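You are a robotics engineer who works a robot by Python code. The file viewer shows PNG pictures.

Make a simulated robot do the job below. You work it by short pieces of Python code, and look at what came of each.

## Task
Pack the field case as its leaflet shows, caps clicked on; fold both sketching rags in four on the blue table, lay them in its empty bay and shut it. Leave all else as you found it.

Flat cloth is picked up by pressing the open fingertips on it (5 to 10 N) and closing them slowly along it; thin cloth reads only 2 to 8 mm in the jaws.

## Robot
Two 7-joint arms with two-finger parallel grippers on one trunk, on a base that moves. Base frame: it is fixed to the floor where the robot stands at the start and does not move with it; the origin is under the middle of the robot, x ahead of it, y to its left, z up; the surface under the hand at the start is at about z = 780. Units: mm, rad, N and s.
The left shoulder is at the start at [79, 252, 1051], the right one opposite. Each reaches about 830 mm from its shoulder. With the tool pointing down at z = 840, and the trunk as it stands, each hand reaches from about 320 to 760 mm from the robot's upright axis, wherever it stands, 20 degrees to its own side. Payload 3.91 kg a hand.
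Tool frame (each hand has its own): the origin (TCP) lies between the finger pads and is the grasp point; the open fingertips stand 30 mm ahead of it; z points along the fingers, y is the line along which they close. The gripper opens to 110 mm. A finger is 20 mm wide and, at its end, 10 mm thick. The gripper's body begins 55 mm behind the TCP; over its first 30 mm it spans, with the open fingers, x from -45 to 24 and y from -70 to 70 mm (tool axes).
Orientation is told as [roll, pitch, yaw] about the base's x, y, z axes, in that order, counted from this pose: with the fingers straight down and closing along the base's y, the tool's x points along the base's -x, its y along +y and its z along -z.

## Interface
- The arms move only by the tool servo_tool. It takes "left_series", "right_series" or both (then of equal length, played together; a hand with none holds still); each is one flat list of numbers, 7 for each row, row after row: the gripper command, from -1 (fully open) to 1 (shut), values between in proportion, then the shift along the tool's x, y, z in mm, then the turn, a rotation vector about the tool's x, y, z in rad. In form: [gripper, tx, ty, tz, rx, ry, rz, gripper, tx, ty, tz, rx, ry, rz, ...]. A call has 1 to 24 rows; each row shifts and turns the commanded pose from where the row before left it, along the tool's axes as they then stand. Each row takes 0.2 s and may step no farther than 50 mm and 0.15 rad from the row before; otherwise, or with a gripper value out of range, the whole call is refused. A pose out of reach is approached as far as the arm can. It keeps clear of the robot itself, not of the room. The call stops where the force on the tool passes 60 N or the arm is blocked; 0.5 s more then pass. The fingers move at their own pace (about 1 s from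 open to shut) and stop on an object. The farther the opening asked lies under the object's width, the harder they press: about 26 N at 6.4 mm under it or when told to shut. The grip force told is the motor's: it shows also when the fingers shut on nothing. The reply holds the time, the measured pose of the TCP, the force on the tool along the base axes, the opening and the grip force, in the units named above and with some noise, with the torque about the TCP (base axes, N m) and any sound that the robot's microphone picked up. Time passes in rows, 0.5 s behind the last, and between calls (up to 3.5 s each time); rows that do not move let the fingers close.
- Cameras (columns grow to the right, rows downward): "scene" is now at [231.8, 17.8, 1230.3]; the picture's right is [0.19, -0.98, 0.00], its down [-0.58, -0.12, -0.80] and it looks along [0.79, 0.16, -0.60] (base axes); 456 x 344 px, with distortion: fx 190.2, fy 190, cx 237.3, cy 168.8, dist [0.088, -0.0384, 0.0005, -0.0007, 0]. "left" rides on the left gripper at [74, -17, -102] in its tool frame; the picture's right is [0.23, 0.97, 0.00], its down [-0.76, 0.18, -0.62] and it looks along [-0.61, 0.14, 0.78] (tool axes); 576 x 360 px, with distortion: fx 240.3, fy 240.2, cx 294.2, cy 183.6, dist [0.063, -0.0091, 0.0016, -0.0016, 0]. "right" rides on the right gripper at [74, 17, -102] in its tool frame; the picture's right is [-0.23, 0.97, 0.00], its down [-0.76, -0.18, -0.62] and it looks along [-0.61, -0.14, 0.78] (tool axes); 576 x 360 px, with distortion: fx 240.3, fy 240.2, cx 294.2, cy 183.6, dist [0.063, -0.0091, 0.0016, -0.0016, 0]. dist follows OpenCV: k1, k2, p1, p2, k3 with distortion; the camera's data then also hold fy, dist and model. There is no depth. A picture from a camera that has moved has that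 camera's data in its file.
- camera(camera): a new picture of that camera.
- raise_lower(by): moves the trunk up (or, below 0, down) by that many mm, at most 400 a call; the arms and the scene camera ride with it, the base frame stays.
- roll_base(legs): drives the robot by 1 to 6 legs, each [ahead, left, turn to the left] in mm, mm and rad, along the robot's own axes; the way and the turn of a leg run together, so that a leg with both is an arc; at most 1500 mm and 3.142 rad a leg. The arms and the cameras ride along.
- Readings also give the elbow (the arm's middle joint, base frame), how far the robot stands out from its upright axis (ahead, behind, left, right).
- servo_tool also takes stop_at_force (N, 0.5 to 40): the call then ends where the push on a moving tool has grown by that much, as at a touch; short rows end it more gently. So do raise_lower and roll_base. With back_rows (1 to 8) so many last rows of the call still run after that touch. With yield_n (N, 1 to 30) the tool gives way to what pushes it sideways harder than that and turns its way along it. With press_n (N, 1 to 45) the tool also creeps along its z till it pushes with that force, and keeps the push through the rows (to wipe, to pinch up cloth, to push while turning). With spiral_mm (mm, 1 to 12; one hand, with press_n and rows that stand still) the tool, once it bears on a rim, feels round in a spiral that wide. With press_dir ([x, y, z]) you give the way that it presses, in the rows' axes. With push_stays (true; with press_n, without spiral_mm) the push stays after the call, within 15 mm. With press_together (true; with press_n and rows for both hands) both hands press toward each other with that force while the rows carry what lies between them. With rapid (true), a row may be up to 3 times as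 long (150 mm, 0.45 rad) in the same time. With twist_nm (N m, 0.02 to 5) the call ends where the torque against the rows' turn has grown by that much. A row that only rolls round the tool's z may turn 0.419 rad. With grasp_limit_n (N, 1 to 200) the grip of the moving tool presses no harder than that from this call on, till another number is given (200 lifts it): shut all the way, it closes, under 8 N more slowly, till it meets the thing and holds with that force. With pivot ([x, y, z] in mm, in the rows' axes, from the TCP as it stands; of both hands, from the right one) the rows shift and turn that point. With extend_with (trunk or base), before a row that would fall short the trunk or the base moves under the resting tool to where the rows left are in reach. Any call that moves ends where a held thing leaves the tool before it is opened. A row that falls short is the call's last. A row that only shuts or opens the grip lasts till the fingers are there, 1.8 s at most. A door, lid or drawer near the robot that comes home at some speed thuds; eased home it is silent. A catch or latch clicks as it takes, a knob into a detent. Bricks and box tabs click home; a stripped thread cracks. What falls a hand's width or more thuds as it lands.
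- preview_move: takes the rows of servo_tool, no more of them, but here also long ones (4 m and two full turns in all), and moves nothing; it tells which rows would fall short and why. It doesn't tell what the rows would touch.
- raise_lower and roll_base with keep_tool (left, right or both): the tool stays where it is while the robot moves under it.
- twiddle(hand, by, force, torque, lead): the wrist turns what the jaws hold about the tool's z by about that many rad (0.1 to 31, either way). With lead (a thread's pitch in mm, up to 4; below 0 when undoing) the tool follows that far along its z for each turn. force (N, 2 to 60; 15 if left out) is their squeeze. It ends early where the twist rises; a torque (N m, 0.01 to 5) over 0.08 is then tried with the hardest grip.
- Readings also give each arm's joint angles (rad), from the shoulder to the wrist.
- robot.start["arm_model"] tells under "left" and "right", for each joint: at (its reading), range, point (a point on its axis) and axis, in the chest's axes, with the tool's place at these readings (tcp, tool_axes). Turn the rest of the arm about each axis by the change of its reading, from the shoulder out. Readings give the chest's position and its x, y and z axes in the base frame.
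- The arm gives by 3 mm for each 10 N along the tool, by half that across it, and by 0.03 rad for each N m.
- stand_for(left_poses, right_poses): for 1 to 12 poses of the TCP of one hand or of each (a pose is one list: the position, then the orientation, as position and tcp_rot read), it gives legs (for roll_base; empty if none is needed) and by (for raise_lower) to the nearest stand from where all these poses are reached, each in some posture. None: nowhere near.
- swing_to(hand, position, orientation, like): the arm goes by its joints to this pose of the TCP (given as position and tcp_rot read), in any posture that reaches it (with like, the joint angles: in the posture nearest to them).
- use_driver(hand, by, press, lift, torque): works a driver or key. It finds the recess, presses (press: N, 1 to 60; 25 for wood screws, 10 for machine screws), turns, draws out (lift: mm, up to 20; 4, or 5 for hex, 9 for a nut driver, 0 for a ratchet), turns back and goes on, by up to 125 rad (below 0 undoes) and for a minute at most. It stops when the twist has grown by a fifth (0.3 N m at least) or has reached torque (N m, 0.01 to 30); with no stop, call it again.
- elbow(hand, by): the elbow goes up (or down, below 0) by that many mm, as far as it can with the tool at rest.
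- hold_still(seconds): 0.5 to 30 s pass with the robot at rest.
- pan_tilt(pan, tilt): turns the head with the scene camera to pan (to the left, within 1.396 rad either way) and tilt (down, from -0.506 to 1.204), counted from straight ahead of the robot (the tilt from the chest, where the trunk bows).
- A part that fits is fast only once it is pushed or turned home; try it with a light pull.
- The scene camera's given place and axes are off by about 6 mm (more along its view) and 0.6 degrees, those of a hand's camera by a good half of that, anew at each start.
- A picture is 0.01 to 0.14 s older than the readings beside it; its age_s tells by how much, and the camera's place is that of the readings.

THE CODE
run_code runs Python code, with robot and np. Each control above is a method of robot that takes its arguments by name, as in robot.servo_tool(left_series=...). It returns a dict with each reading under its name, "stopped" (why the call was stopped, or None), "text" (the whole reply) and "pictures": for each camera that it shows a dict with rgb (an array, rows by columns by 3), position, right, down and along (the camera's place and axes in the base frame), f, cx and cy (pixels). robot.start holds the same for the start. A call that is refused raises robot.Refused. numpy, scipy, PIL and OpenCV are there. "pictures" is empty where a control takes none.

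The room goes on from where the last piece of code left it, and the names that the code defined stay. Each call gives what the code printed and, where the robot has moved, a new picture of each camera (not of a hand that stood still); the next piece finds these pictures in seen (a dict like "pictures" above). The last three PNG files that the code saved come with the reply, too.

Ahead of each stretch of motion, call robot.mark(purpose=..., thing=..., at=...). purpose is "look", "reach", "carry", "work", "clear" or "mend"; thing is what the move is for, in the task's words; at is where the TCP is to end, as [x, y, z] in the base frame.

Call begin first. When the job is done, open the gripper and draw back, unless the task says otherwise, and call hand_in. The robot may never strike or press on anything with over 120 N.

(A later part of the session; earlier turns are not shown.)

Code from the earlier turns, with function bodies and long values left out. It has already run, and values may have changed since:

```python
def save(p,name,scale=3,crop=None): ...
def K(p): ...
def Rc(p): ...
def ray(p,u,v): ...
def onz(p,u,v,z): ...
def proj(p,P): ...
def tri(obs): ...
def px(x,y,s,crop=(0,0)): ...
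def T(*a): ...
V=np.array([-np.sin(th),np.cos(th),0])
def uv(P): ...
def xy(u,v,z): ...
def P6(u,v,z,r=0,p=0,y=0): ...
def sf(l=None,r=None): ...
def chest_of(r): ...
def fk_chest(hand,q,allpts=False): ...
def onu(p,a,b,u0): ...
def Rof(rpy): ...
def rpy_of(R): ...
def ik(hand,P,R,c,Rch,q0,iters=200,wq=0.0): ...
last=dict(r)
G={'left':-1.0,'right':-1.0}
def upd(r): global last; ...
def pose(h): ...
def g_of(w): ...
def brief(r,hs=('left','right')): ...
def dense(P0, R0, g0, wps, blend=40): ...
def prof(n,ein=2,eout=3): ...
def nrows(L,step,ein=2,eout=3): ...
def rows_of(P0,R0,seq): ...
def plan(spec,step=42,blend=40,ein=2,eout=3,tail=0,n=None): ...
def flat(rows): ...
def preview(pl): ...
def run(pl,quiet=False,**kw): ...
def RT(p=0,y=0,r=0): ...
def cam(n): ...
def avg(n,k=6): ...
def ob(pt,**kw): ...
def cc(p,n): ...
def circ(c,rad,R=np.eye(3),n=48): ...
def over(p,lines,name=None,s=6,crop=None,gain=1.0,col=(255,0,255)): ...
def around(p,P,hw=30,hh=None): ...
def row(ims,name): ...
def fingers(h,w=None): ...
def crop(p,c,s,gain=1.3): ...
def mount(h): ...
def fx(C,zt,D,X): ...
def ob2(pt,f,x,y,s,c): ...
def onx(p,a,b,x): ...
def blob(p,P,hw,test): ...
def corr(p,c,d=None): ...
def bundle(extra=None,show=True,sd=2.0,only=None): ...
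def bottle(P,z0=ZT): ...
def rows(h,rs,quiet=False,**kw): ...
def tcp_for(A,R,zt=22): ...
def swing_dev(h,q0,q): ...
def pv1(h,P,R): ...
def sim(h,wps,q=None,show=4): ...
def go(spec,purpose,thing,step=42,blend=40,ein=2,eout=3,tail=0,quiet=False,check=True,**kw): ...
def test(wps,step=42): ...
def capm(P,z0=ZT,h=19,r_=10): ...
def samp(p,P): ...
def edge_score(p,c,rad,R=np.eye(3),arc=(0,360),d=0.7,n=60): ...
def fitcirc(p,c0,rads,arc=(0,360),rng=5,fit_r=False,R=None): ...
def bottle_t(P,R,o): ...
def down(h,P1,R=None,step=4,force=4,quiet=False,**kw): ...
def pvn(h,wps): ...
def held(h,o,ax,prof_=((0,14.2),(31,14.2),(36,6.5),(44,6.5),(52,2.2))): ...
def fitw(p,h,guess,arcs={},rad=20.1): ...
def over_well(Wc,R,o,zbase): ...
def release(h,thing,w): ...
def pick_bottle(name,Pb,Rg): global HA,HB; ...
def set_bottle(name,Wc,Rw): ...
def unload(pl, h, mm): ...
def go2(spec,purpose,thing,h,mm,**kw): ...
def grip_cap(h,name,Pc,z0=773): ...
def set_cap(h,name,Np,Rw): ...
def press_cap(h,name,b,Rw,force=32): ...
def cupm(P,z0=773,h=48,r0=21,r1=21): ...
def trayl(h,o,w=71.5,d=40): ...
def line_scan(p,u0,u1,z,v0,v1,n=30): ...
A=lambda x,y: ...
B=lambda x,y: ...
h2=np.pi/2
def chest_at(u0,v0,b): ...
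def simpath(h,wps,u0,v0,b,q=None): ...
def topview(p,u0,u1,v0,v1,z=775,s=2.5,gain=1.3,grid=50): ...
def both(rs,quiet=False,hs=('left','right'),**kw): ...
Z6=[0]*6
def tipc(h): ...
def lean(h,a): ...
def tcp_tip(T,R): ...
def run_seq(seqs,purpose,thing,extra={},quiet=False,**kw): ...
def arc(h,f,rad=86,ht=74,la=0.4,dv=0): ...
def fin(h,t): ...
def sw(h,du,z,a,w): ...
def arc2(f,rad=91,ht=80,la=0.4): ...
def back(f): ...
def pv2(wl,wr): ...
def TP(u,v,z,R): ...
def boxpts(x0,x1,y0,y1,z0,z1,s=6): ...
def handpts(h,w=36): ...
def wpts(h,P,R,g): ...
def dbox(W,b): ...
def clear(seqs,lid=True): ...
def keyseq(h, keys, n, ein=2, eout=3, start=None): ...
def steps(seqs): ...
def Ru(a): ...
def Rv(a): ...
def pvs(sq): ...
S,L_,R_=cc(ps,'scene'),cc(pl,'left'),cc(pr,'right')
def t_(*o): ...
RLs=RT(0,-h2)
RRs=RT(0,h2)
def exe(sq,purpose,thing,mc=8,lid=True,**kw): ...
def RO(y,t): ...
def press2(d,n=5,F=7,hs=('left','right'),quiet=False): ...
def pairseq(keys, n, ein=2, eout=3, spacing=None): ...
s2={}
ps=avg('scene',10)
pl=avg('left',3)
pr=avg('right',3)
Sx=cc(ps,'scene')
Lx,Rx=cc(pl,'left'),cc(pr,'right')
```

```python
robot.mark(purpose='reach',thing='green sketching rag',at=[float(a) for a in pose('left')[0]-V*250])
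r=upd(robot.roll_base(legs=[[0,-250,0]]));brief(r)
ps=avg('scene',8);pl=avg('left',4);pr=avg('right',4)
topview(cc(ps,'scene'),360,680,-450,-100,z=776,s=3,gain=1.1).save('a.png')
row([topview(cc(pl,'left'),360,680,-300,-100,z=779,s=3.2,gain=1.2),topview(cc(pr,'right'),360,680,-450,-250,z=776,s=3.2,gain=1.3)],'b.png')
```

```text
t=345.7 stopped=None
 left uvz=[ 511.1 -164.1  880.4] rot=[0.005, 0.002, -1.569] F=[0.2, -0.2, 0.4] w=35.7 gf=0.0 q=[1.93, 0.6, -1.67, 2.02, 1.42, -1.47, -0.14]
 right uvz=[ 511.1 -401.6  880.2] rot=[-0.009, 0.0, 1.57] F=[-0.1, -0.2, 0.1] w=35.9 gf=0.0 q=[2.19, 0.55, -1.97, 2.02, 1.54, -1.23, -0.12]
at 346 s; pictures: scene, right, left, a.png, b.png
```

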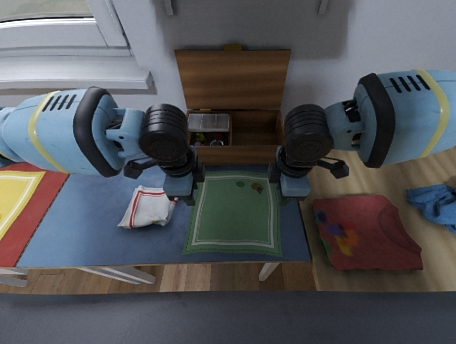

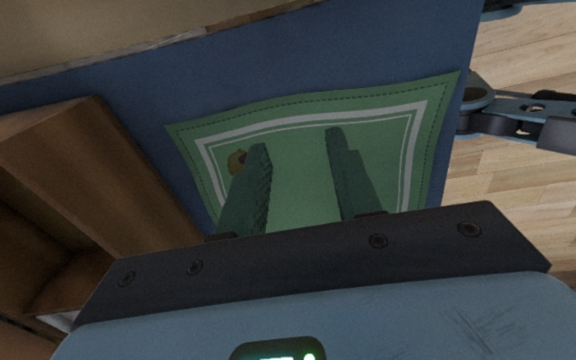

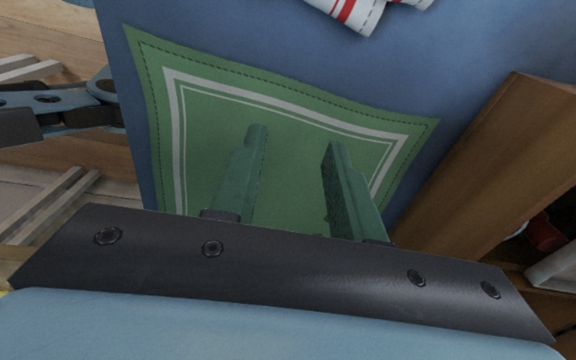

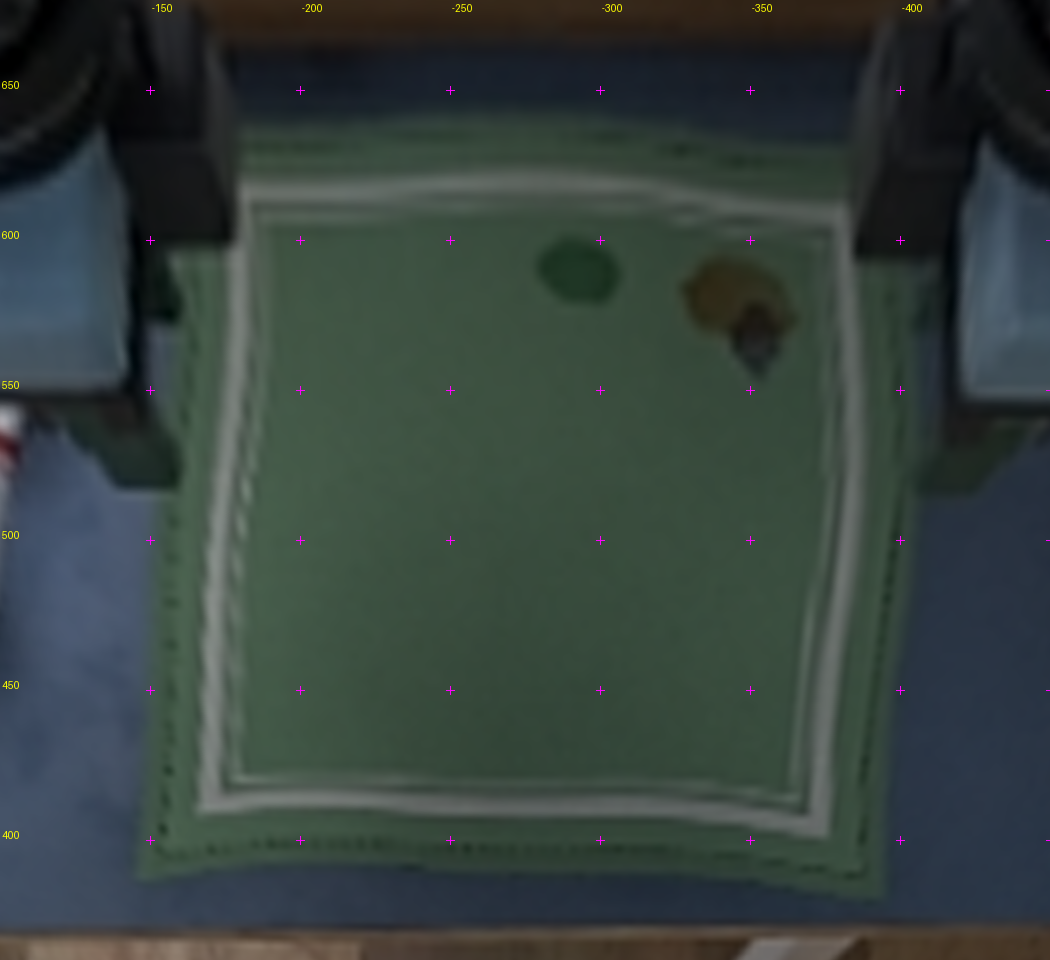

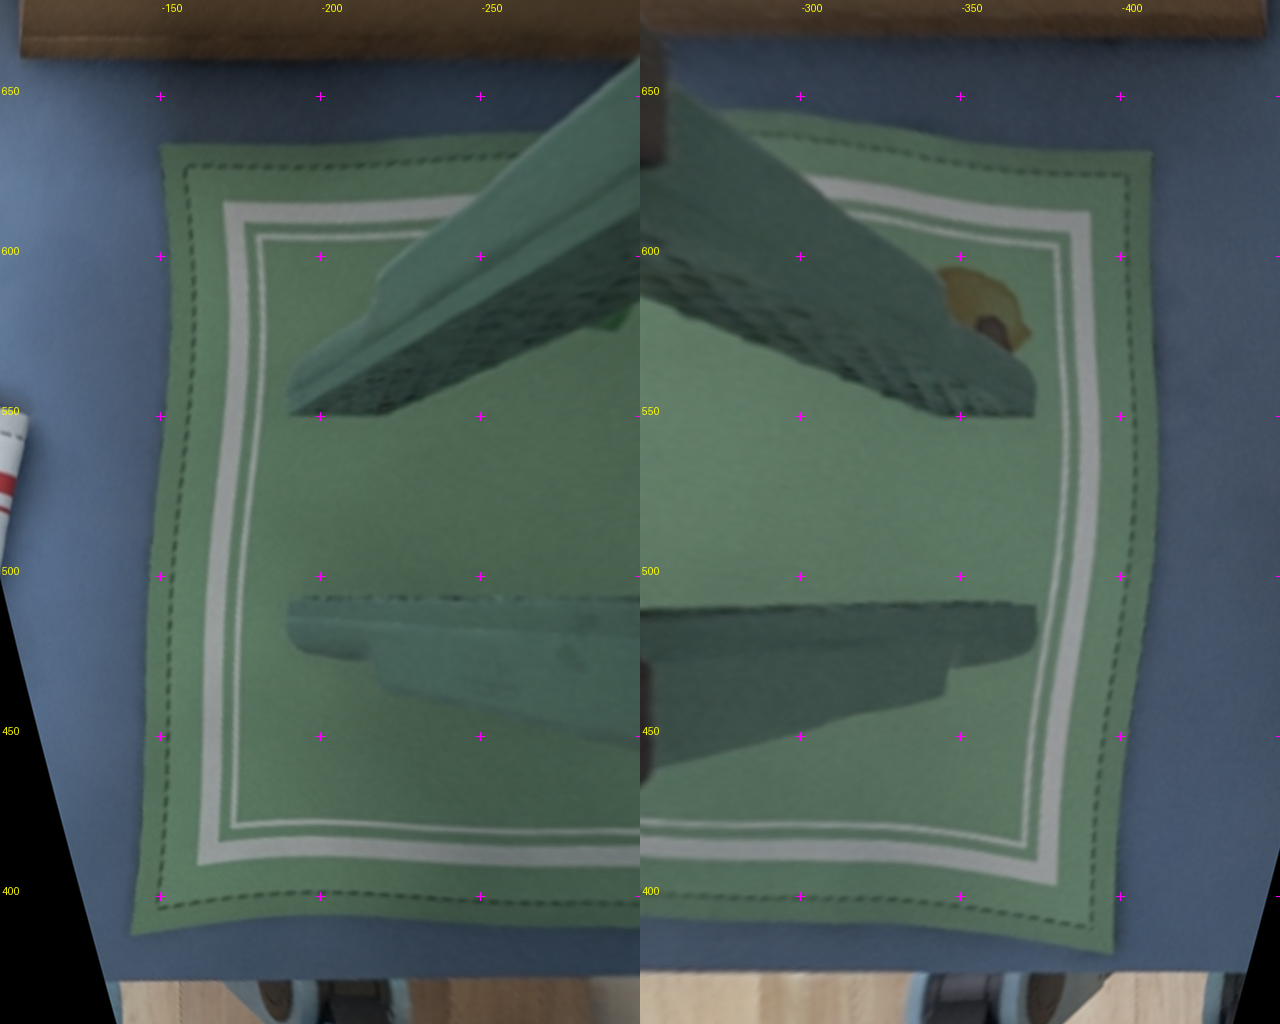

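```python
RLg=RT(0,-h2-0.04);RRg=RT(0,h2-0.04)
sq={'left':keyseq('left',[(1,(518.5,-160,785),RLg,35)],6,ein=1,eout=3),'right':keyseq('right',[(1,(514.5,-399,782),RRg,35)],6,ein=1,eout=3)}
r=exe(sq,'reach','green sketching rag',quiet=True)
robot.mark(purpose='work',thing='green sketching rag',at=[float(a) for a in pose('left')[0]-[0,0,7]])
r=both([[G['left']]+Z6]*4,press_n=7)
r=both([[g_of(w)]+Z6 for w in(29,23,17,12)]+[[1]+Z6]*2,press_n=7)
print(uv(tipc('left')),uv(tipc('right')))
ps=avg('scene',6);pl=avg('left',3);pr=avg('right',3)
row([topview(cc(pl,'left'),360,680,-300,-100,z=778,s=3.2,gain=1.2),topview(cc(pr,'right'),360,680,-450,-250,z=775,s=3.2,gain=1.3)],'b.png')
```

```text
{} {'left': (16.5, 0.011), 'right': (17.1, 0.01)}
t=349.1 stopped=None
 left uvz=[ 518.9 -158.4  807.6] rot=[0.002, -0.005, -1.61] F=[0.2, 0.7, 7.1] w=35.5 gf=0.1 q=[1.8, 0.58, -1.74, 1.91, 1.29, -1.36, -0.23]
 right uvz=[ 514.4 -397.8  806.5] rot=[-0.002, 0.002, 1.536] F=[0.0, -0.4, 7.8] w=33.2 gf=1.1 q=[2.04, 0.5, -2.04, 1.92, 1.41, -1.14, -0.09]
 left joints allow a turn about the tool's z of: [2.793, -3.316] | right joints allow a turn about the tool's z of: [3.142, -2.793]
t=356.1 stopped=None
 left uvz=[ 518.5 -159.5  807.7] rot=[0.007, -0.009, -1.611] F=[-0.6, -1.4, 9.3] w=2.7 gf=4.5 q=[1.8, 0.58, -1.73, 1.92, 1.28, -1.36, -0.23]
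 right uvz=[ 514.8 -397.6  806.6] rot=[0.002, -0.004, 1.532] F=[-0.7, 1.3, 5.1] w=2.7 gf=5.8 q=[2.04, 0.5, -2.03, 1.92, 1.42, -1.14, -0.09]
 left joints allow a turn about the tool's z of: [2.793, -3.316] | right joints allow a turn about the tool's z of: [3.142, -2.793]
[ 518.7 -159.8  777.7] [ 514.7 -397.5  776.6]
at 356 s; pictures: scene, right, left, b.png
```

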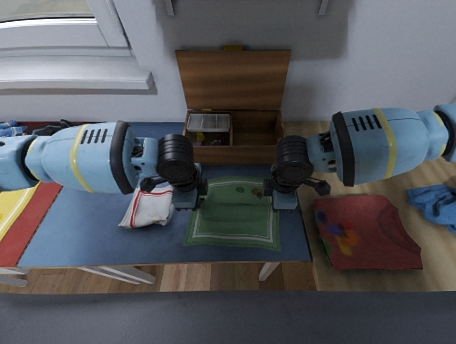

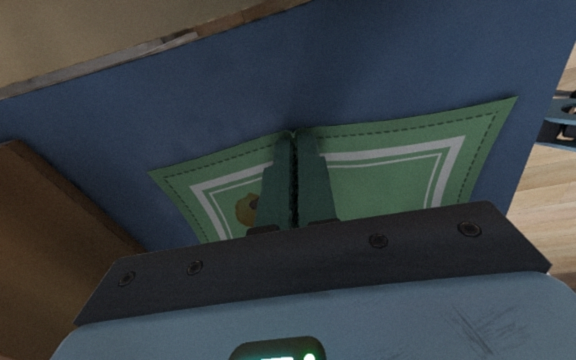

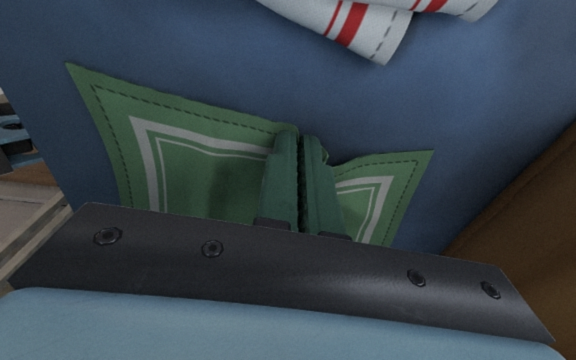

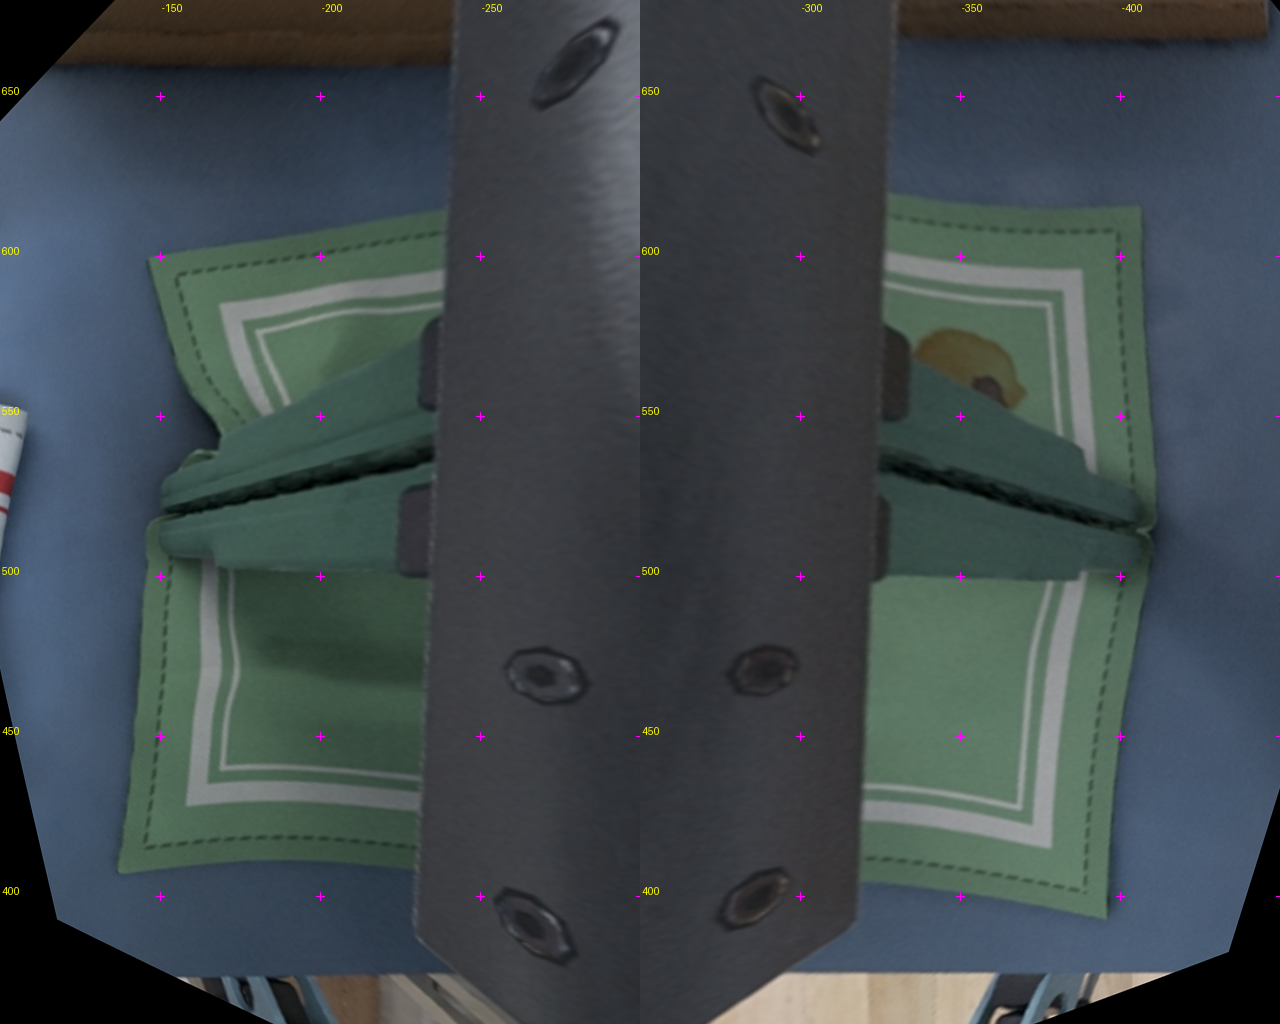

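```python
pl=avg('left',8);ps=avg('scene',10)
crop(pl,(230,100,450,240),6.5,1.5).save('a.png');crop(ps,(175,160,295,260),11,1.5).save('b.png')
print(last['text'][:200])
```

```text
time: 356.1
left_position: [540.3, -49.0, 807.7]
left_tcp_rot: [0.007, -0.009, -1.403]
left_wrist_force: [-0.6, -1.4, 9.3]
left_mean force: [-0.06, -1.1, 6.95]
left_moment: [0.0, 0.05, 0.01]
left_widt
at 356 s; pictures: a.png, b.png
```

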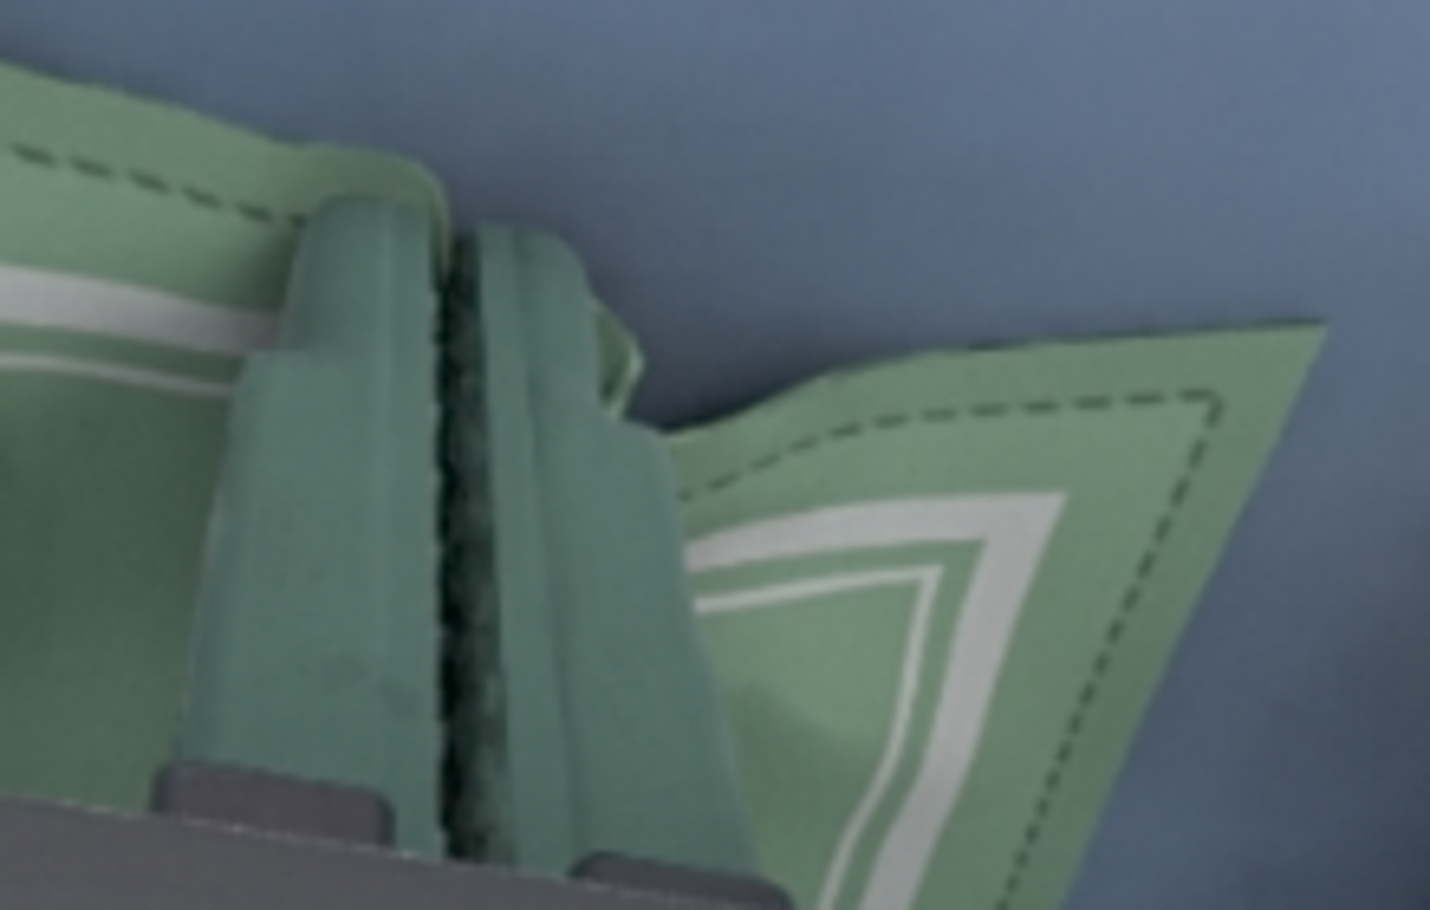

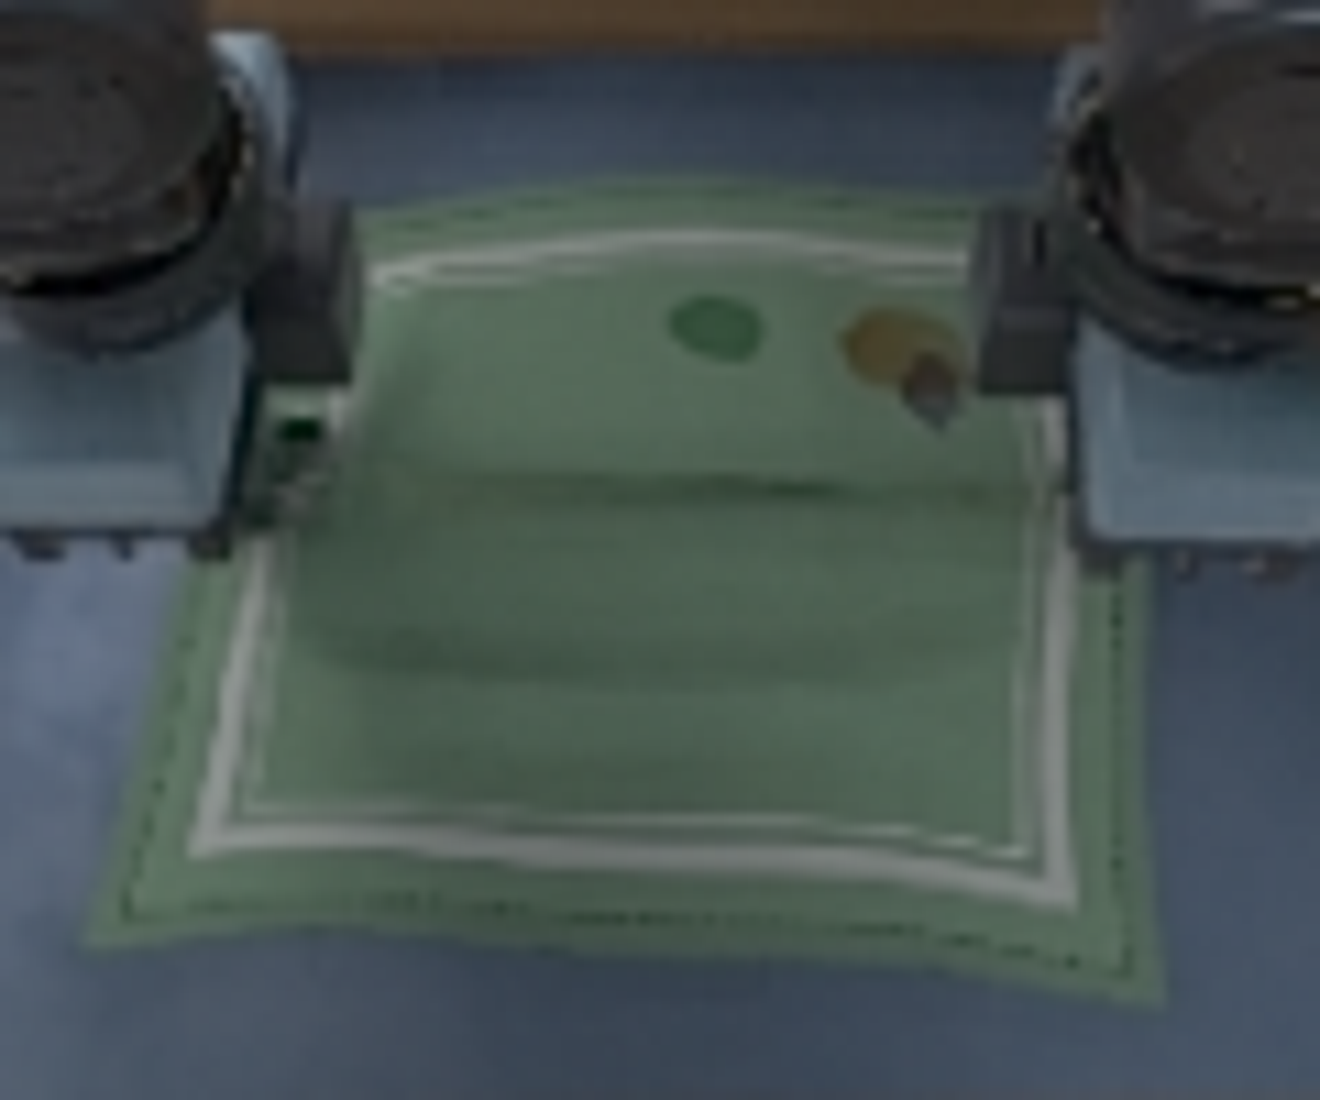

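```python
sq=pairseq([(0.55,(560,-277,872),0.02,-0.15),(1,(612,-277,917),0.025,-0.3)],10,spacing=None)
for h,k in(('left',-1),('right',1)): sq[h]=[(P+V*k*1.5*min(1,(i+1)/3),R,g) for i,(P,R,g) in enumerate(sq[h])]
r=exe(sq,'work','green sketching rag',extra={'left':3.5,'right':3.5})
ps=avg('scene',6);pl=avg('left',3);pr=avg('right',3)
crop(ps,(160,90,310,220),8,1.4).save('a.png');crop(pl,(170,20,430,220),5,1.4).save('b.png');crop(pr,(170,20,430,220),5,1.5).save('c.png')
```

```text
mid [ 516.2 -277.1  775.4] half [  5.  113.3  -1.2] angle 1.527
{} {'left': (26.6, 0.044), 'right': (27.0, 0.044)}
t=358.8 stopped=None
 left uvz=[ 603.6 -161.   947.3] rot=[0.297, 0.0, -1.592] F=[-0.1, 0.1, 0.2] w=2.5 gf=4.2 q=[2.04, 0.58, -1.6, 1.9, 1.27, -1.46, -0.26]
 right uvz=[ 603.8 -396.1  947.1] rot=[-0.299, -0.005, 1.558] F=[-0.1, 0.1, -0.2] w=2.7 gf=5.7 q=[2.28, 0.53, -1.9, 1.89, 1.41, -1.25, -0.16]
 left joints allow a turn about the tool's z of: [2.793, -3.491] | right joints allow a turn about the tool's z of: [3.142, -2.793]
at 359 s; pictures: scene, right, left, a.png, b.png, c.png
```

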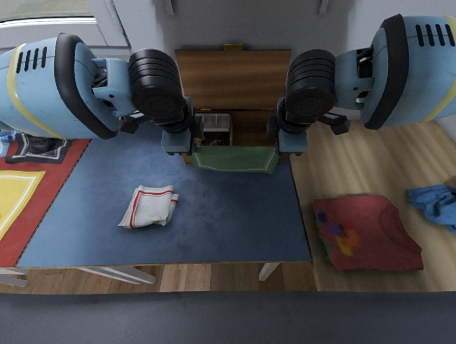

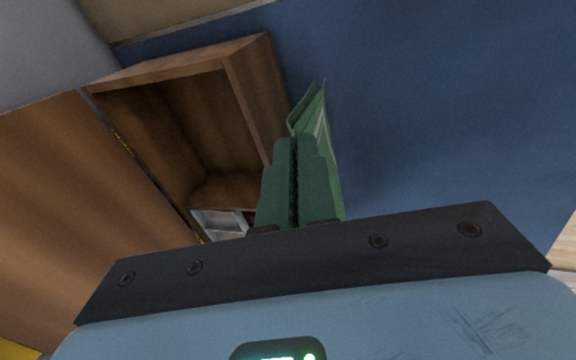

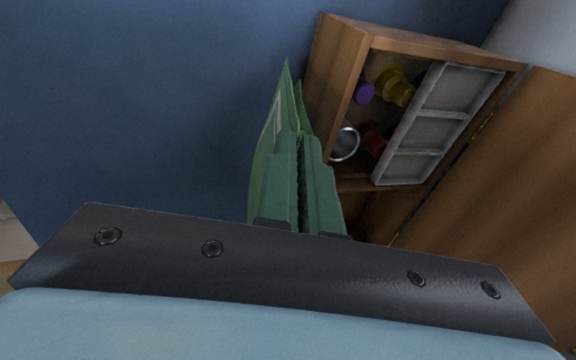

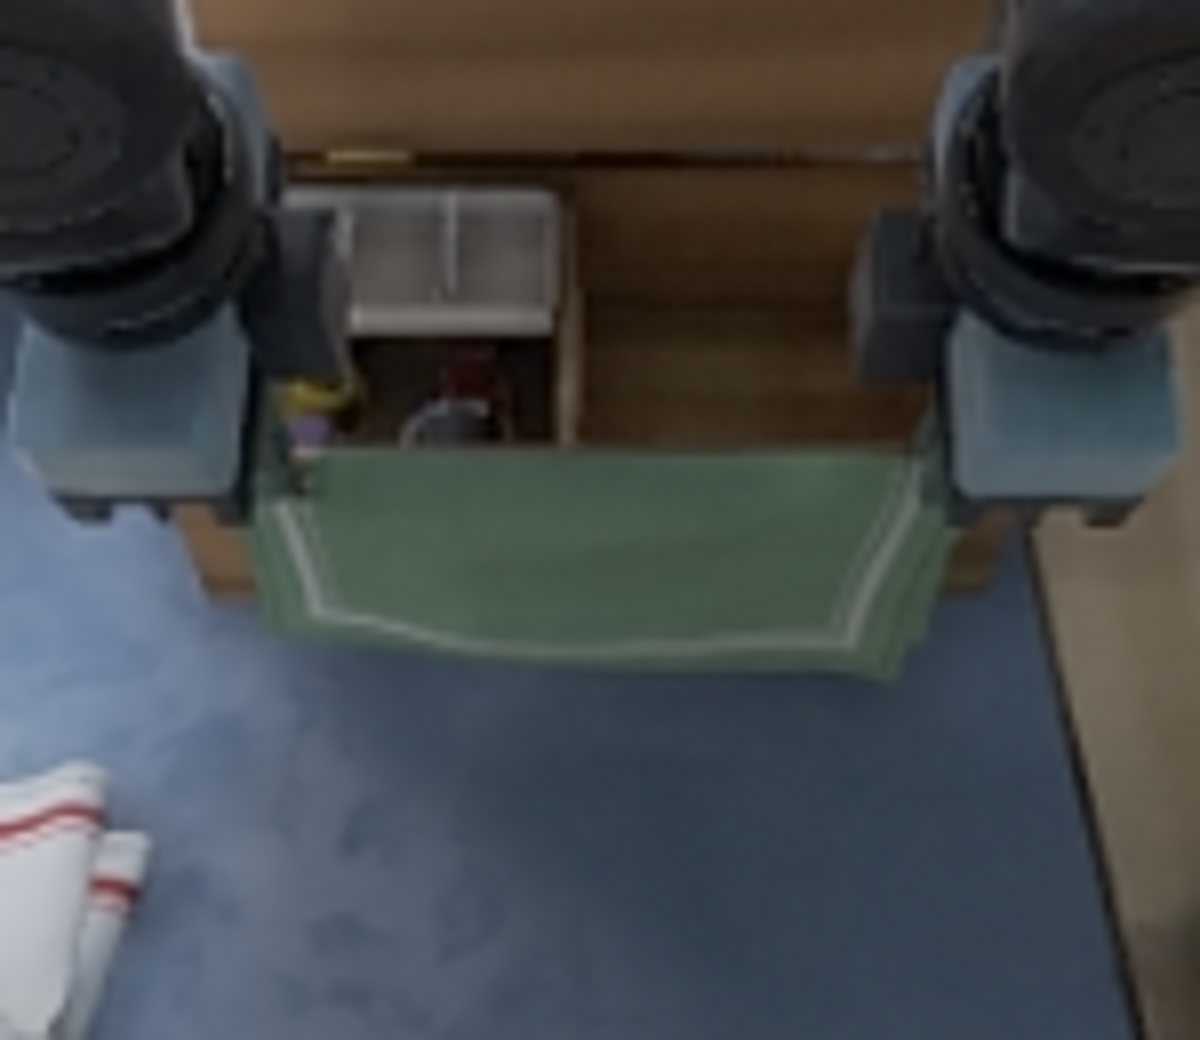

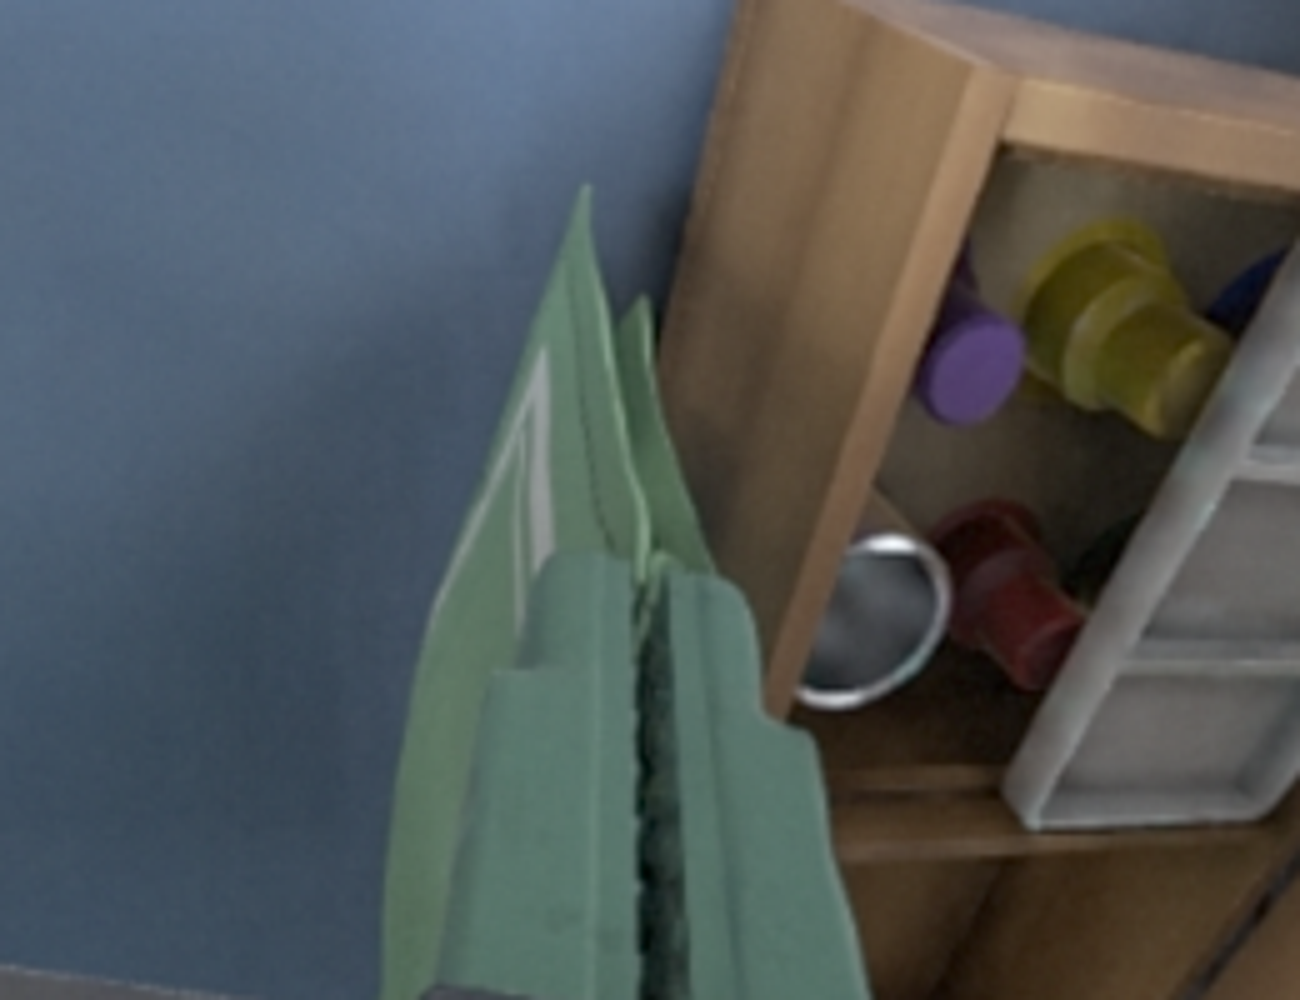

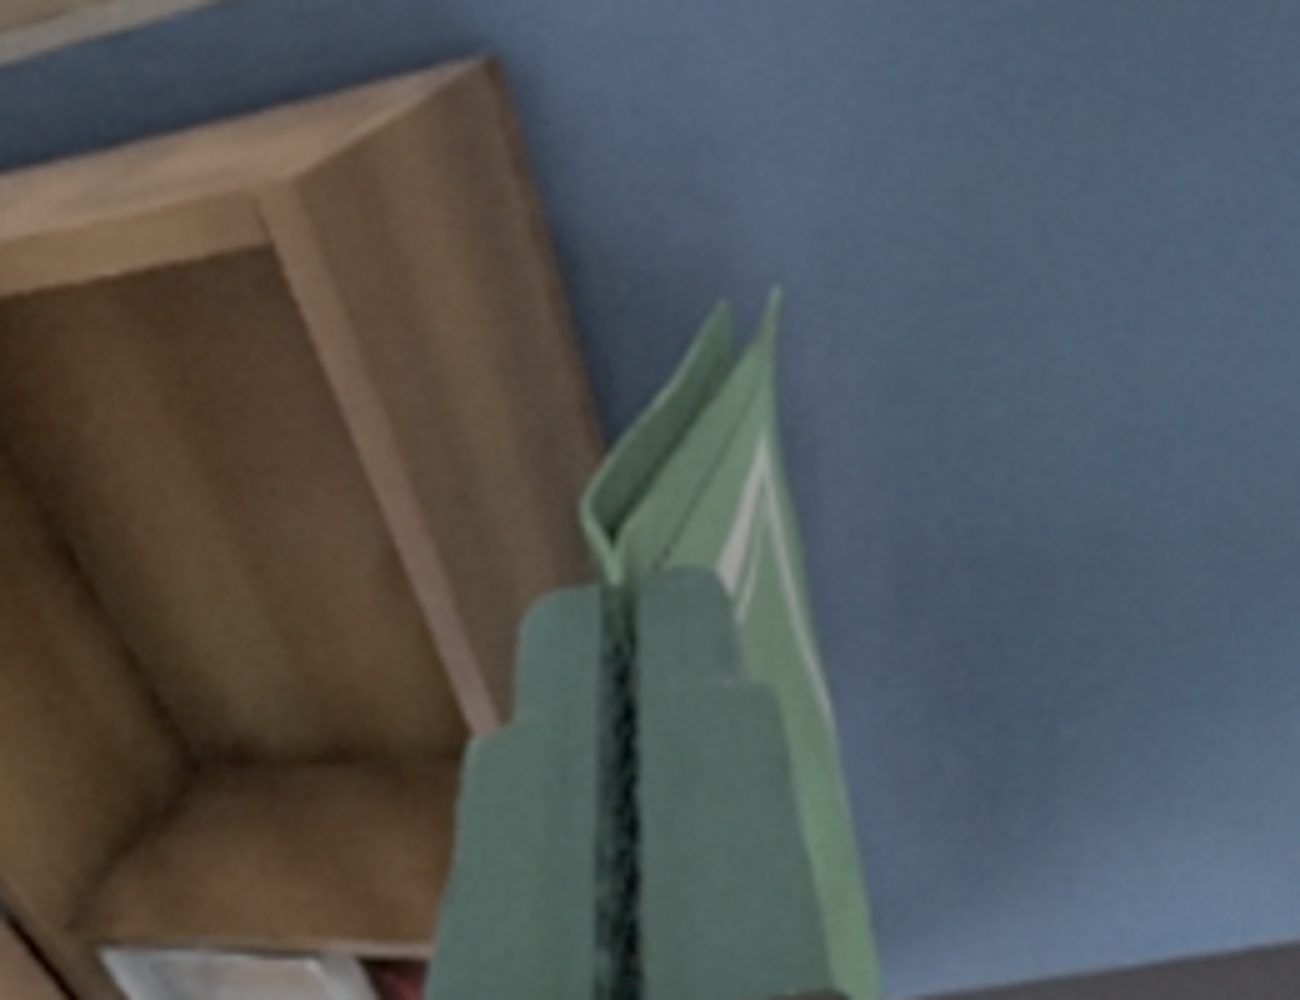

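```python
sq=pairseq([(0.2,(596,-277,890),0,0),(1,(464,-277,784),0,-0.03)],11,ein=2,eout=3)
r=exe(sq,'work','green sketching rag')
pl0=avg('left',2)
s2={}
for h,k,Rn in (('left',1,RT(0,-h2-0.35)),('right',-1,RT(0,h2-0.35))):
    u,v,z=uv(tipc(h));P,R=pose(h);s2[h]=[(P+[0,0,2],R,g_of(18)),(P+[0,0,5],R,g_of(38))]
    s2[h]+=keyseq(h,[(0.55,(u-10,v+k*3,z+36),R,38),(1,(u+(20 if k>0 else -2),v+k*3,z+52),Rv(-0.18)@Rn,40)],6,ein=1,eout=2,start=s2[h][-1]) if False else keyseq(h,[(1,(u-8,v+k*3,z+48),Rv(0.25)@R,40)],4,ein=1,eout=1,start=s2[h][-1])
r=exe(s2,'clear','green sketching rag')
ps=avg('scene',8);pl=avg('left',3);pr=avg('right',3)
topview(cc(ps,'scene'),400,660,-450,-100,z=777,s=4,gain=1.3).save('a.png')
row([topview(cc(pl,'left'),420,640,-300,-100,z=779,s=3.6,gain=1.3),topview(cc(pr,'right'),420,640,-450,-250,z=777,s=3.6,gain=1.4)],'b.png')
crop(pl0,(200,60,480,220),5,1.4).save('c.png')
```

```text
mid [ 612.  -277.1  916.8] half [  2.8 112.   -1.7] angle 1.545
{} {'left': (27.6, 0.006), 'right': (27.6, 0.006)}
t=363.4 stopped=None
 left uvz=[ 454.6 -161.7  813.1] rot=[0.33, 0.002, -1.585] F=[-0.1, 0.2, 0.4] w=2.5 gf=4.6 q=[1.75, 0.62, -1.83, 2.31, 0.78, -1.49, 0.21]
 right uvz=[ 455.  -395.9  813.5] rot=[-0.325, -0.002, 1.562] F=[0.0, 0.2, 0.2] w=2.7 gf=5.9 q=[2.03, 0.5, -2.11, 2.3, 0.86, -1.3, 0.42]
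 left joints allow a turn about the tool's z of: [3.84, -3.665] | right joints allow a turn about the tool's z of: [3.665, -3.84]
{} {'left': (15.0, 0.083), 'right': (15.0, 0.083)}
t=365.2 stopped=None
 left uvz=[ 453.8 -158.9  863.3] rot=[0.086, -0.005, -1.587] F=[0.3, -0.2, 0.5] w=40.5 gf=0.1 q=[1.87, 0.65, -1.7, 2.26, 1.24, -1.48, 0.05]
 right uvz=[ 454.2 -399.   863.6] rot=[-0.082, 0.0, 1.553] F=[-0.4, 0.4, 0.1] w=40.7 gf=0.0 q=[2.15, 0.56, -2.0, 2.25, 1.33, -1.24, 0.16]
 left joints allow a turn about the tool's z of: [3.142, -3.142] | right joints allow a turn about the tool's z of: [2.967, -3.142]
at 365 s; pictures: scene, right, left, a.png, b.png, c.png
```

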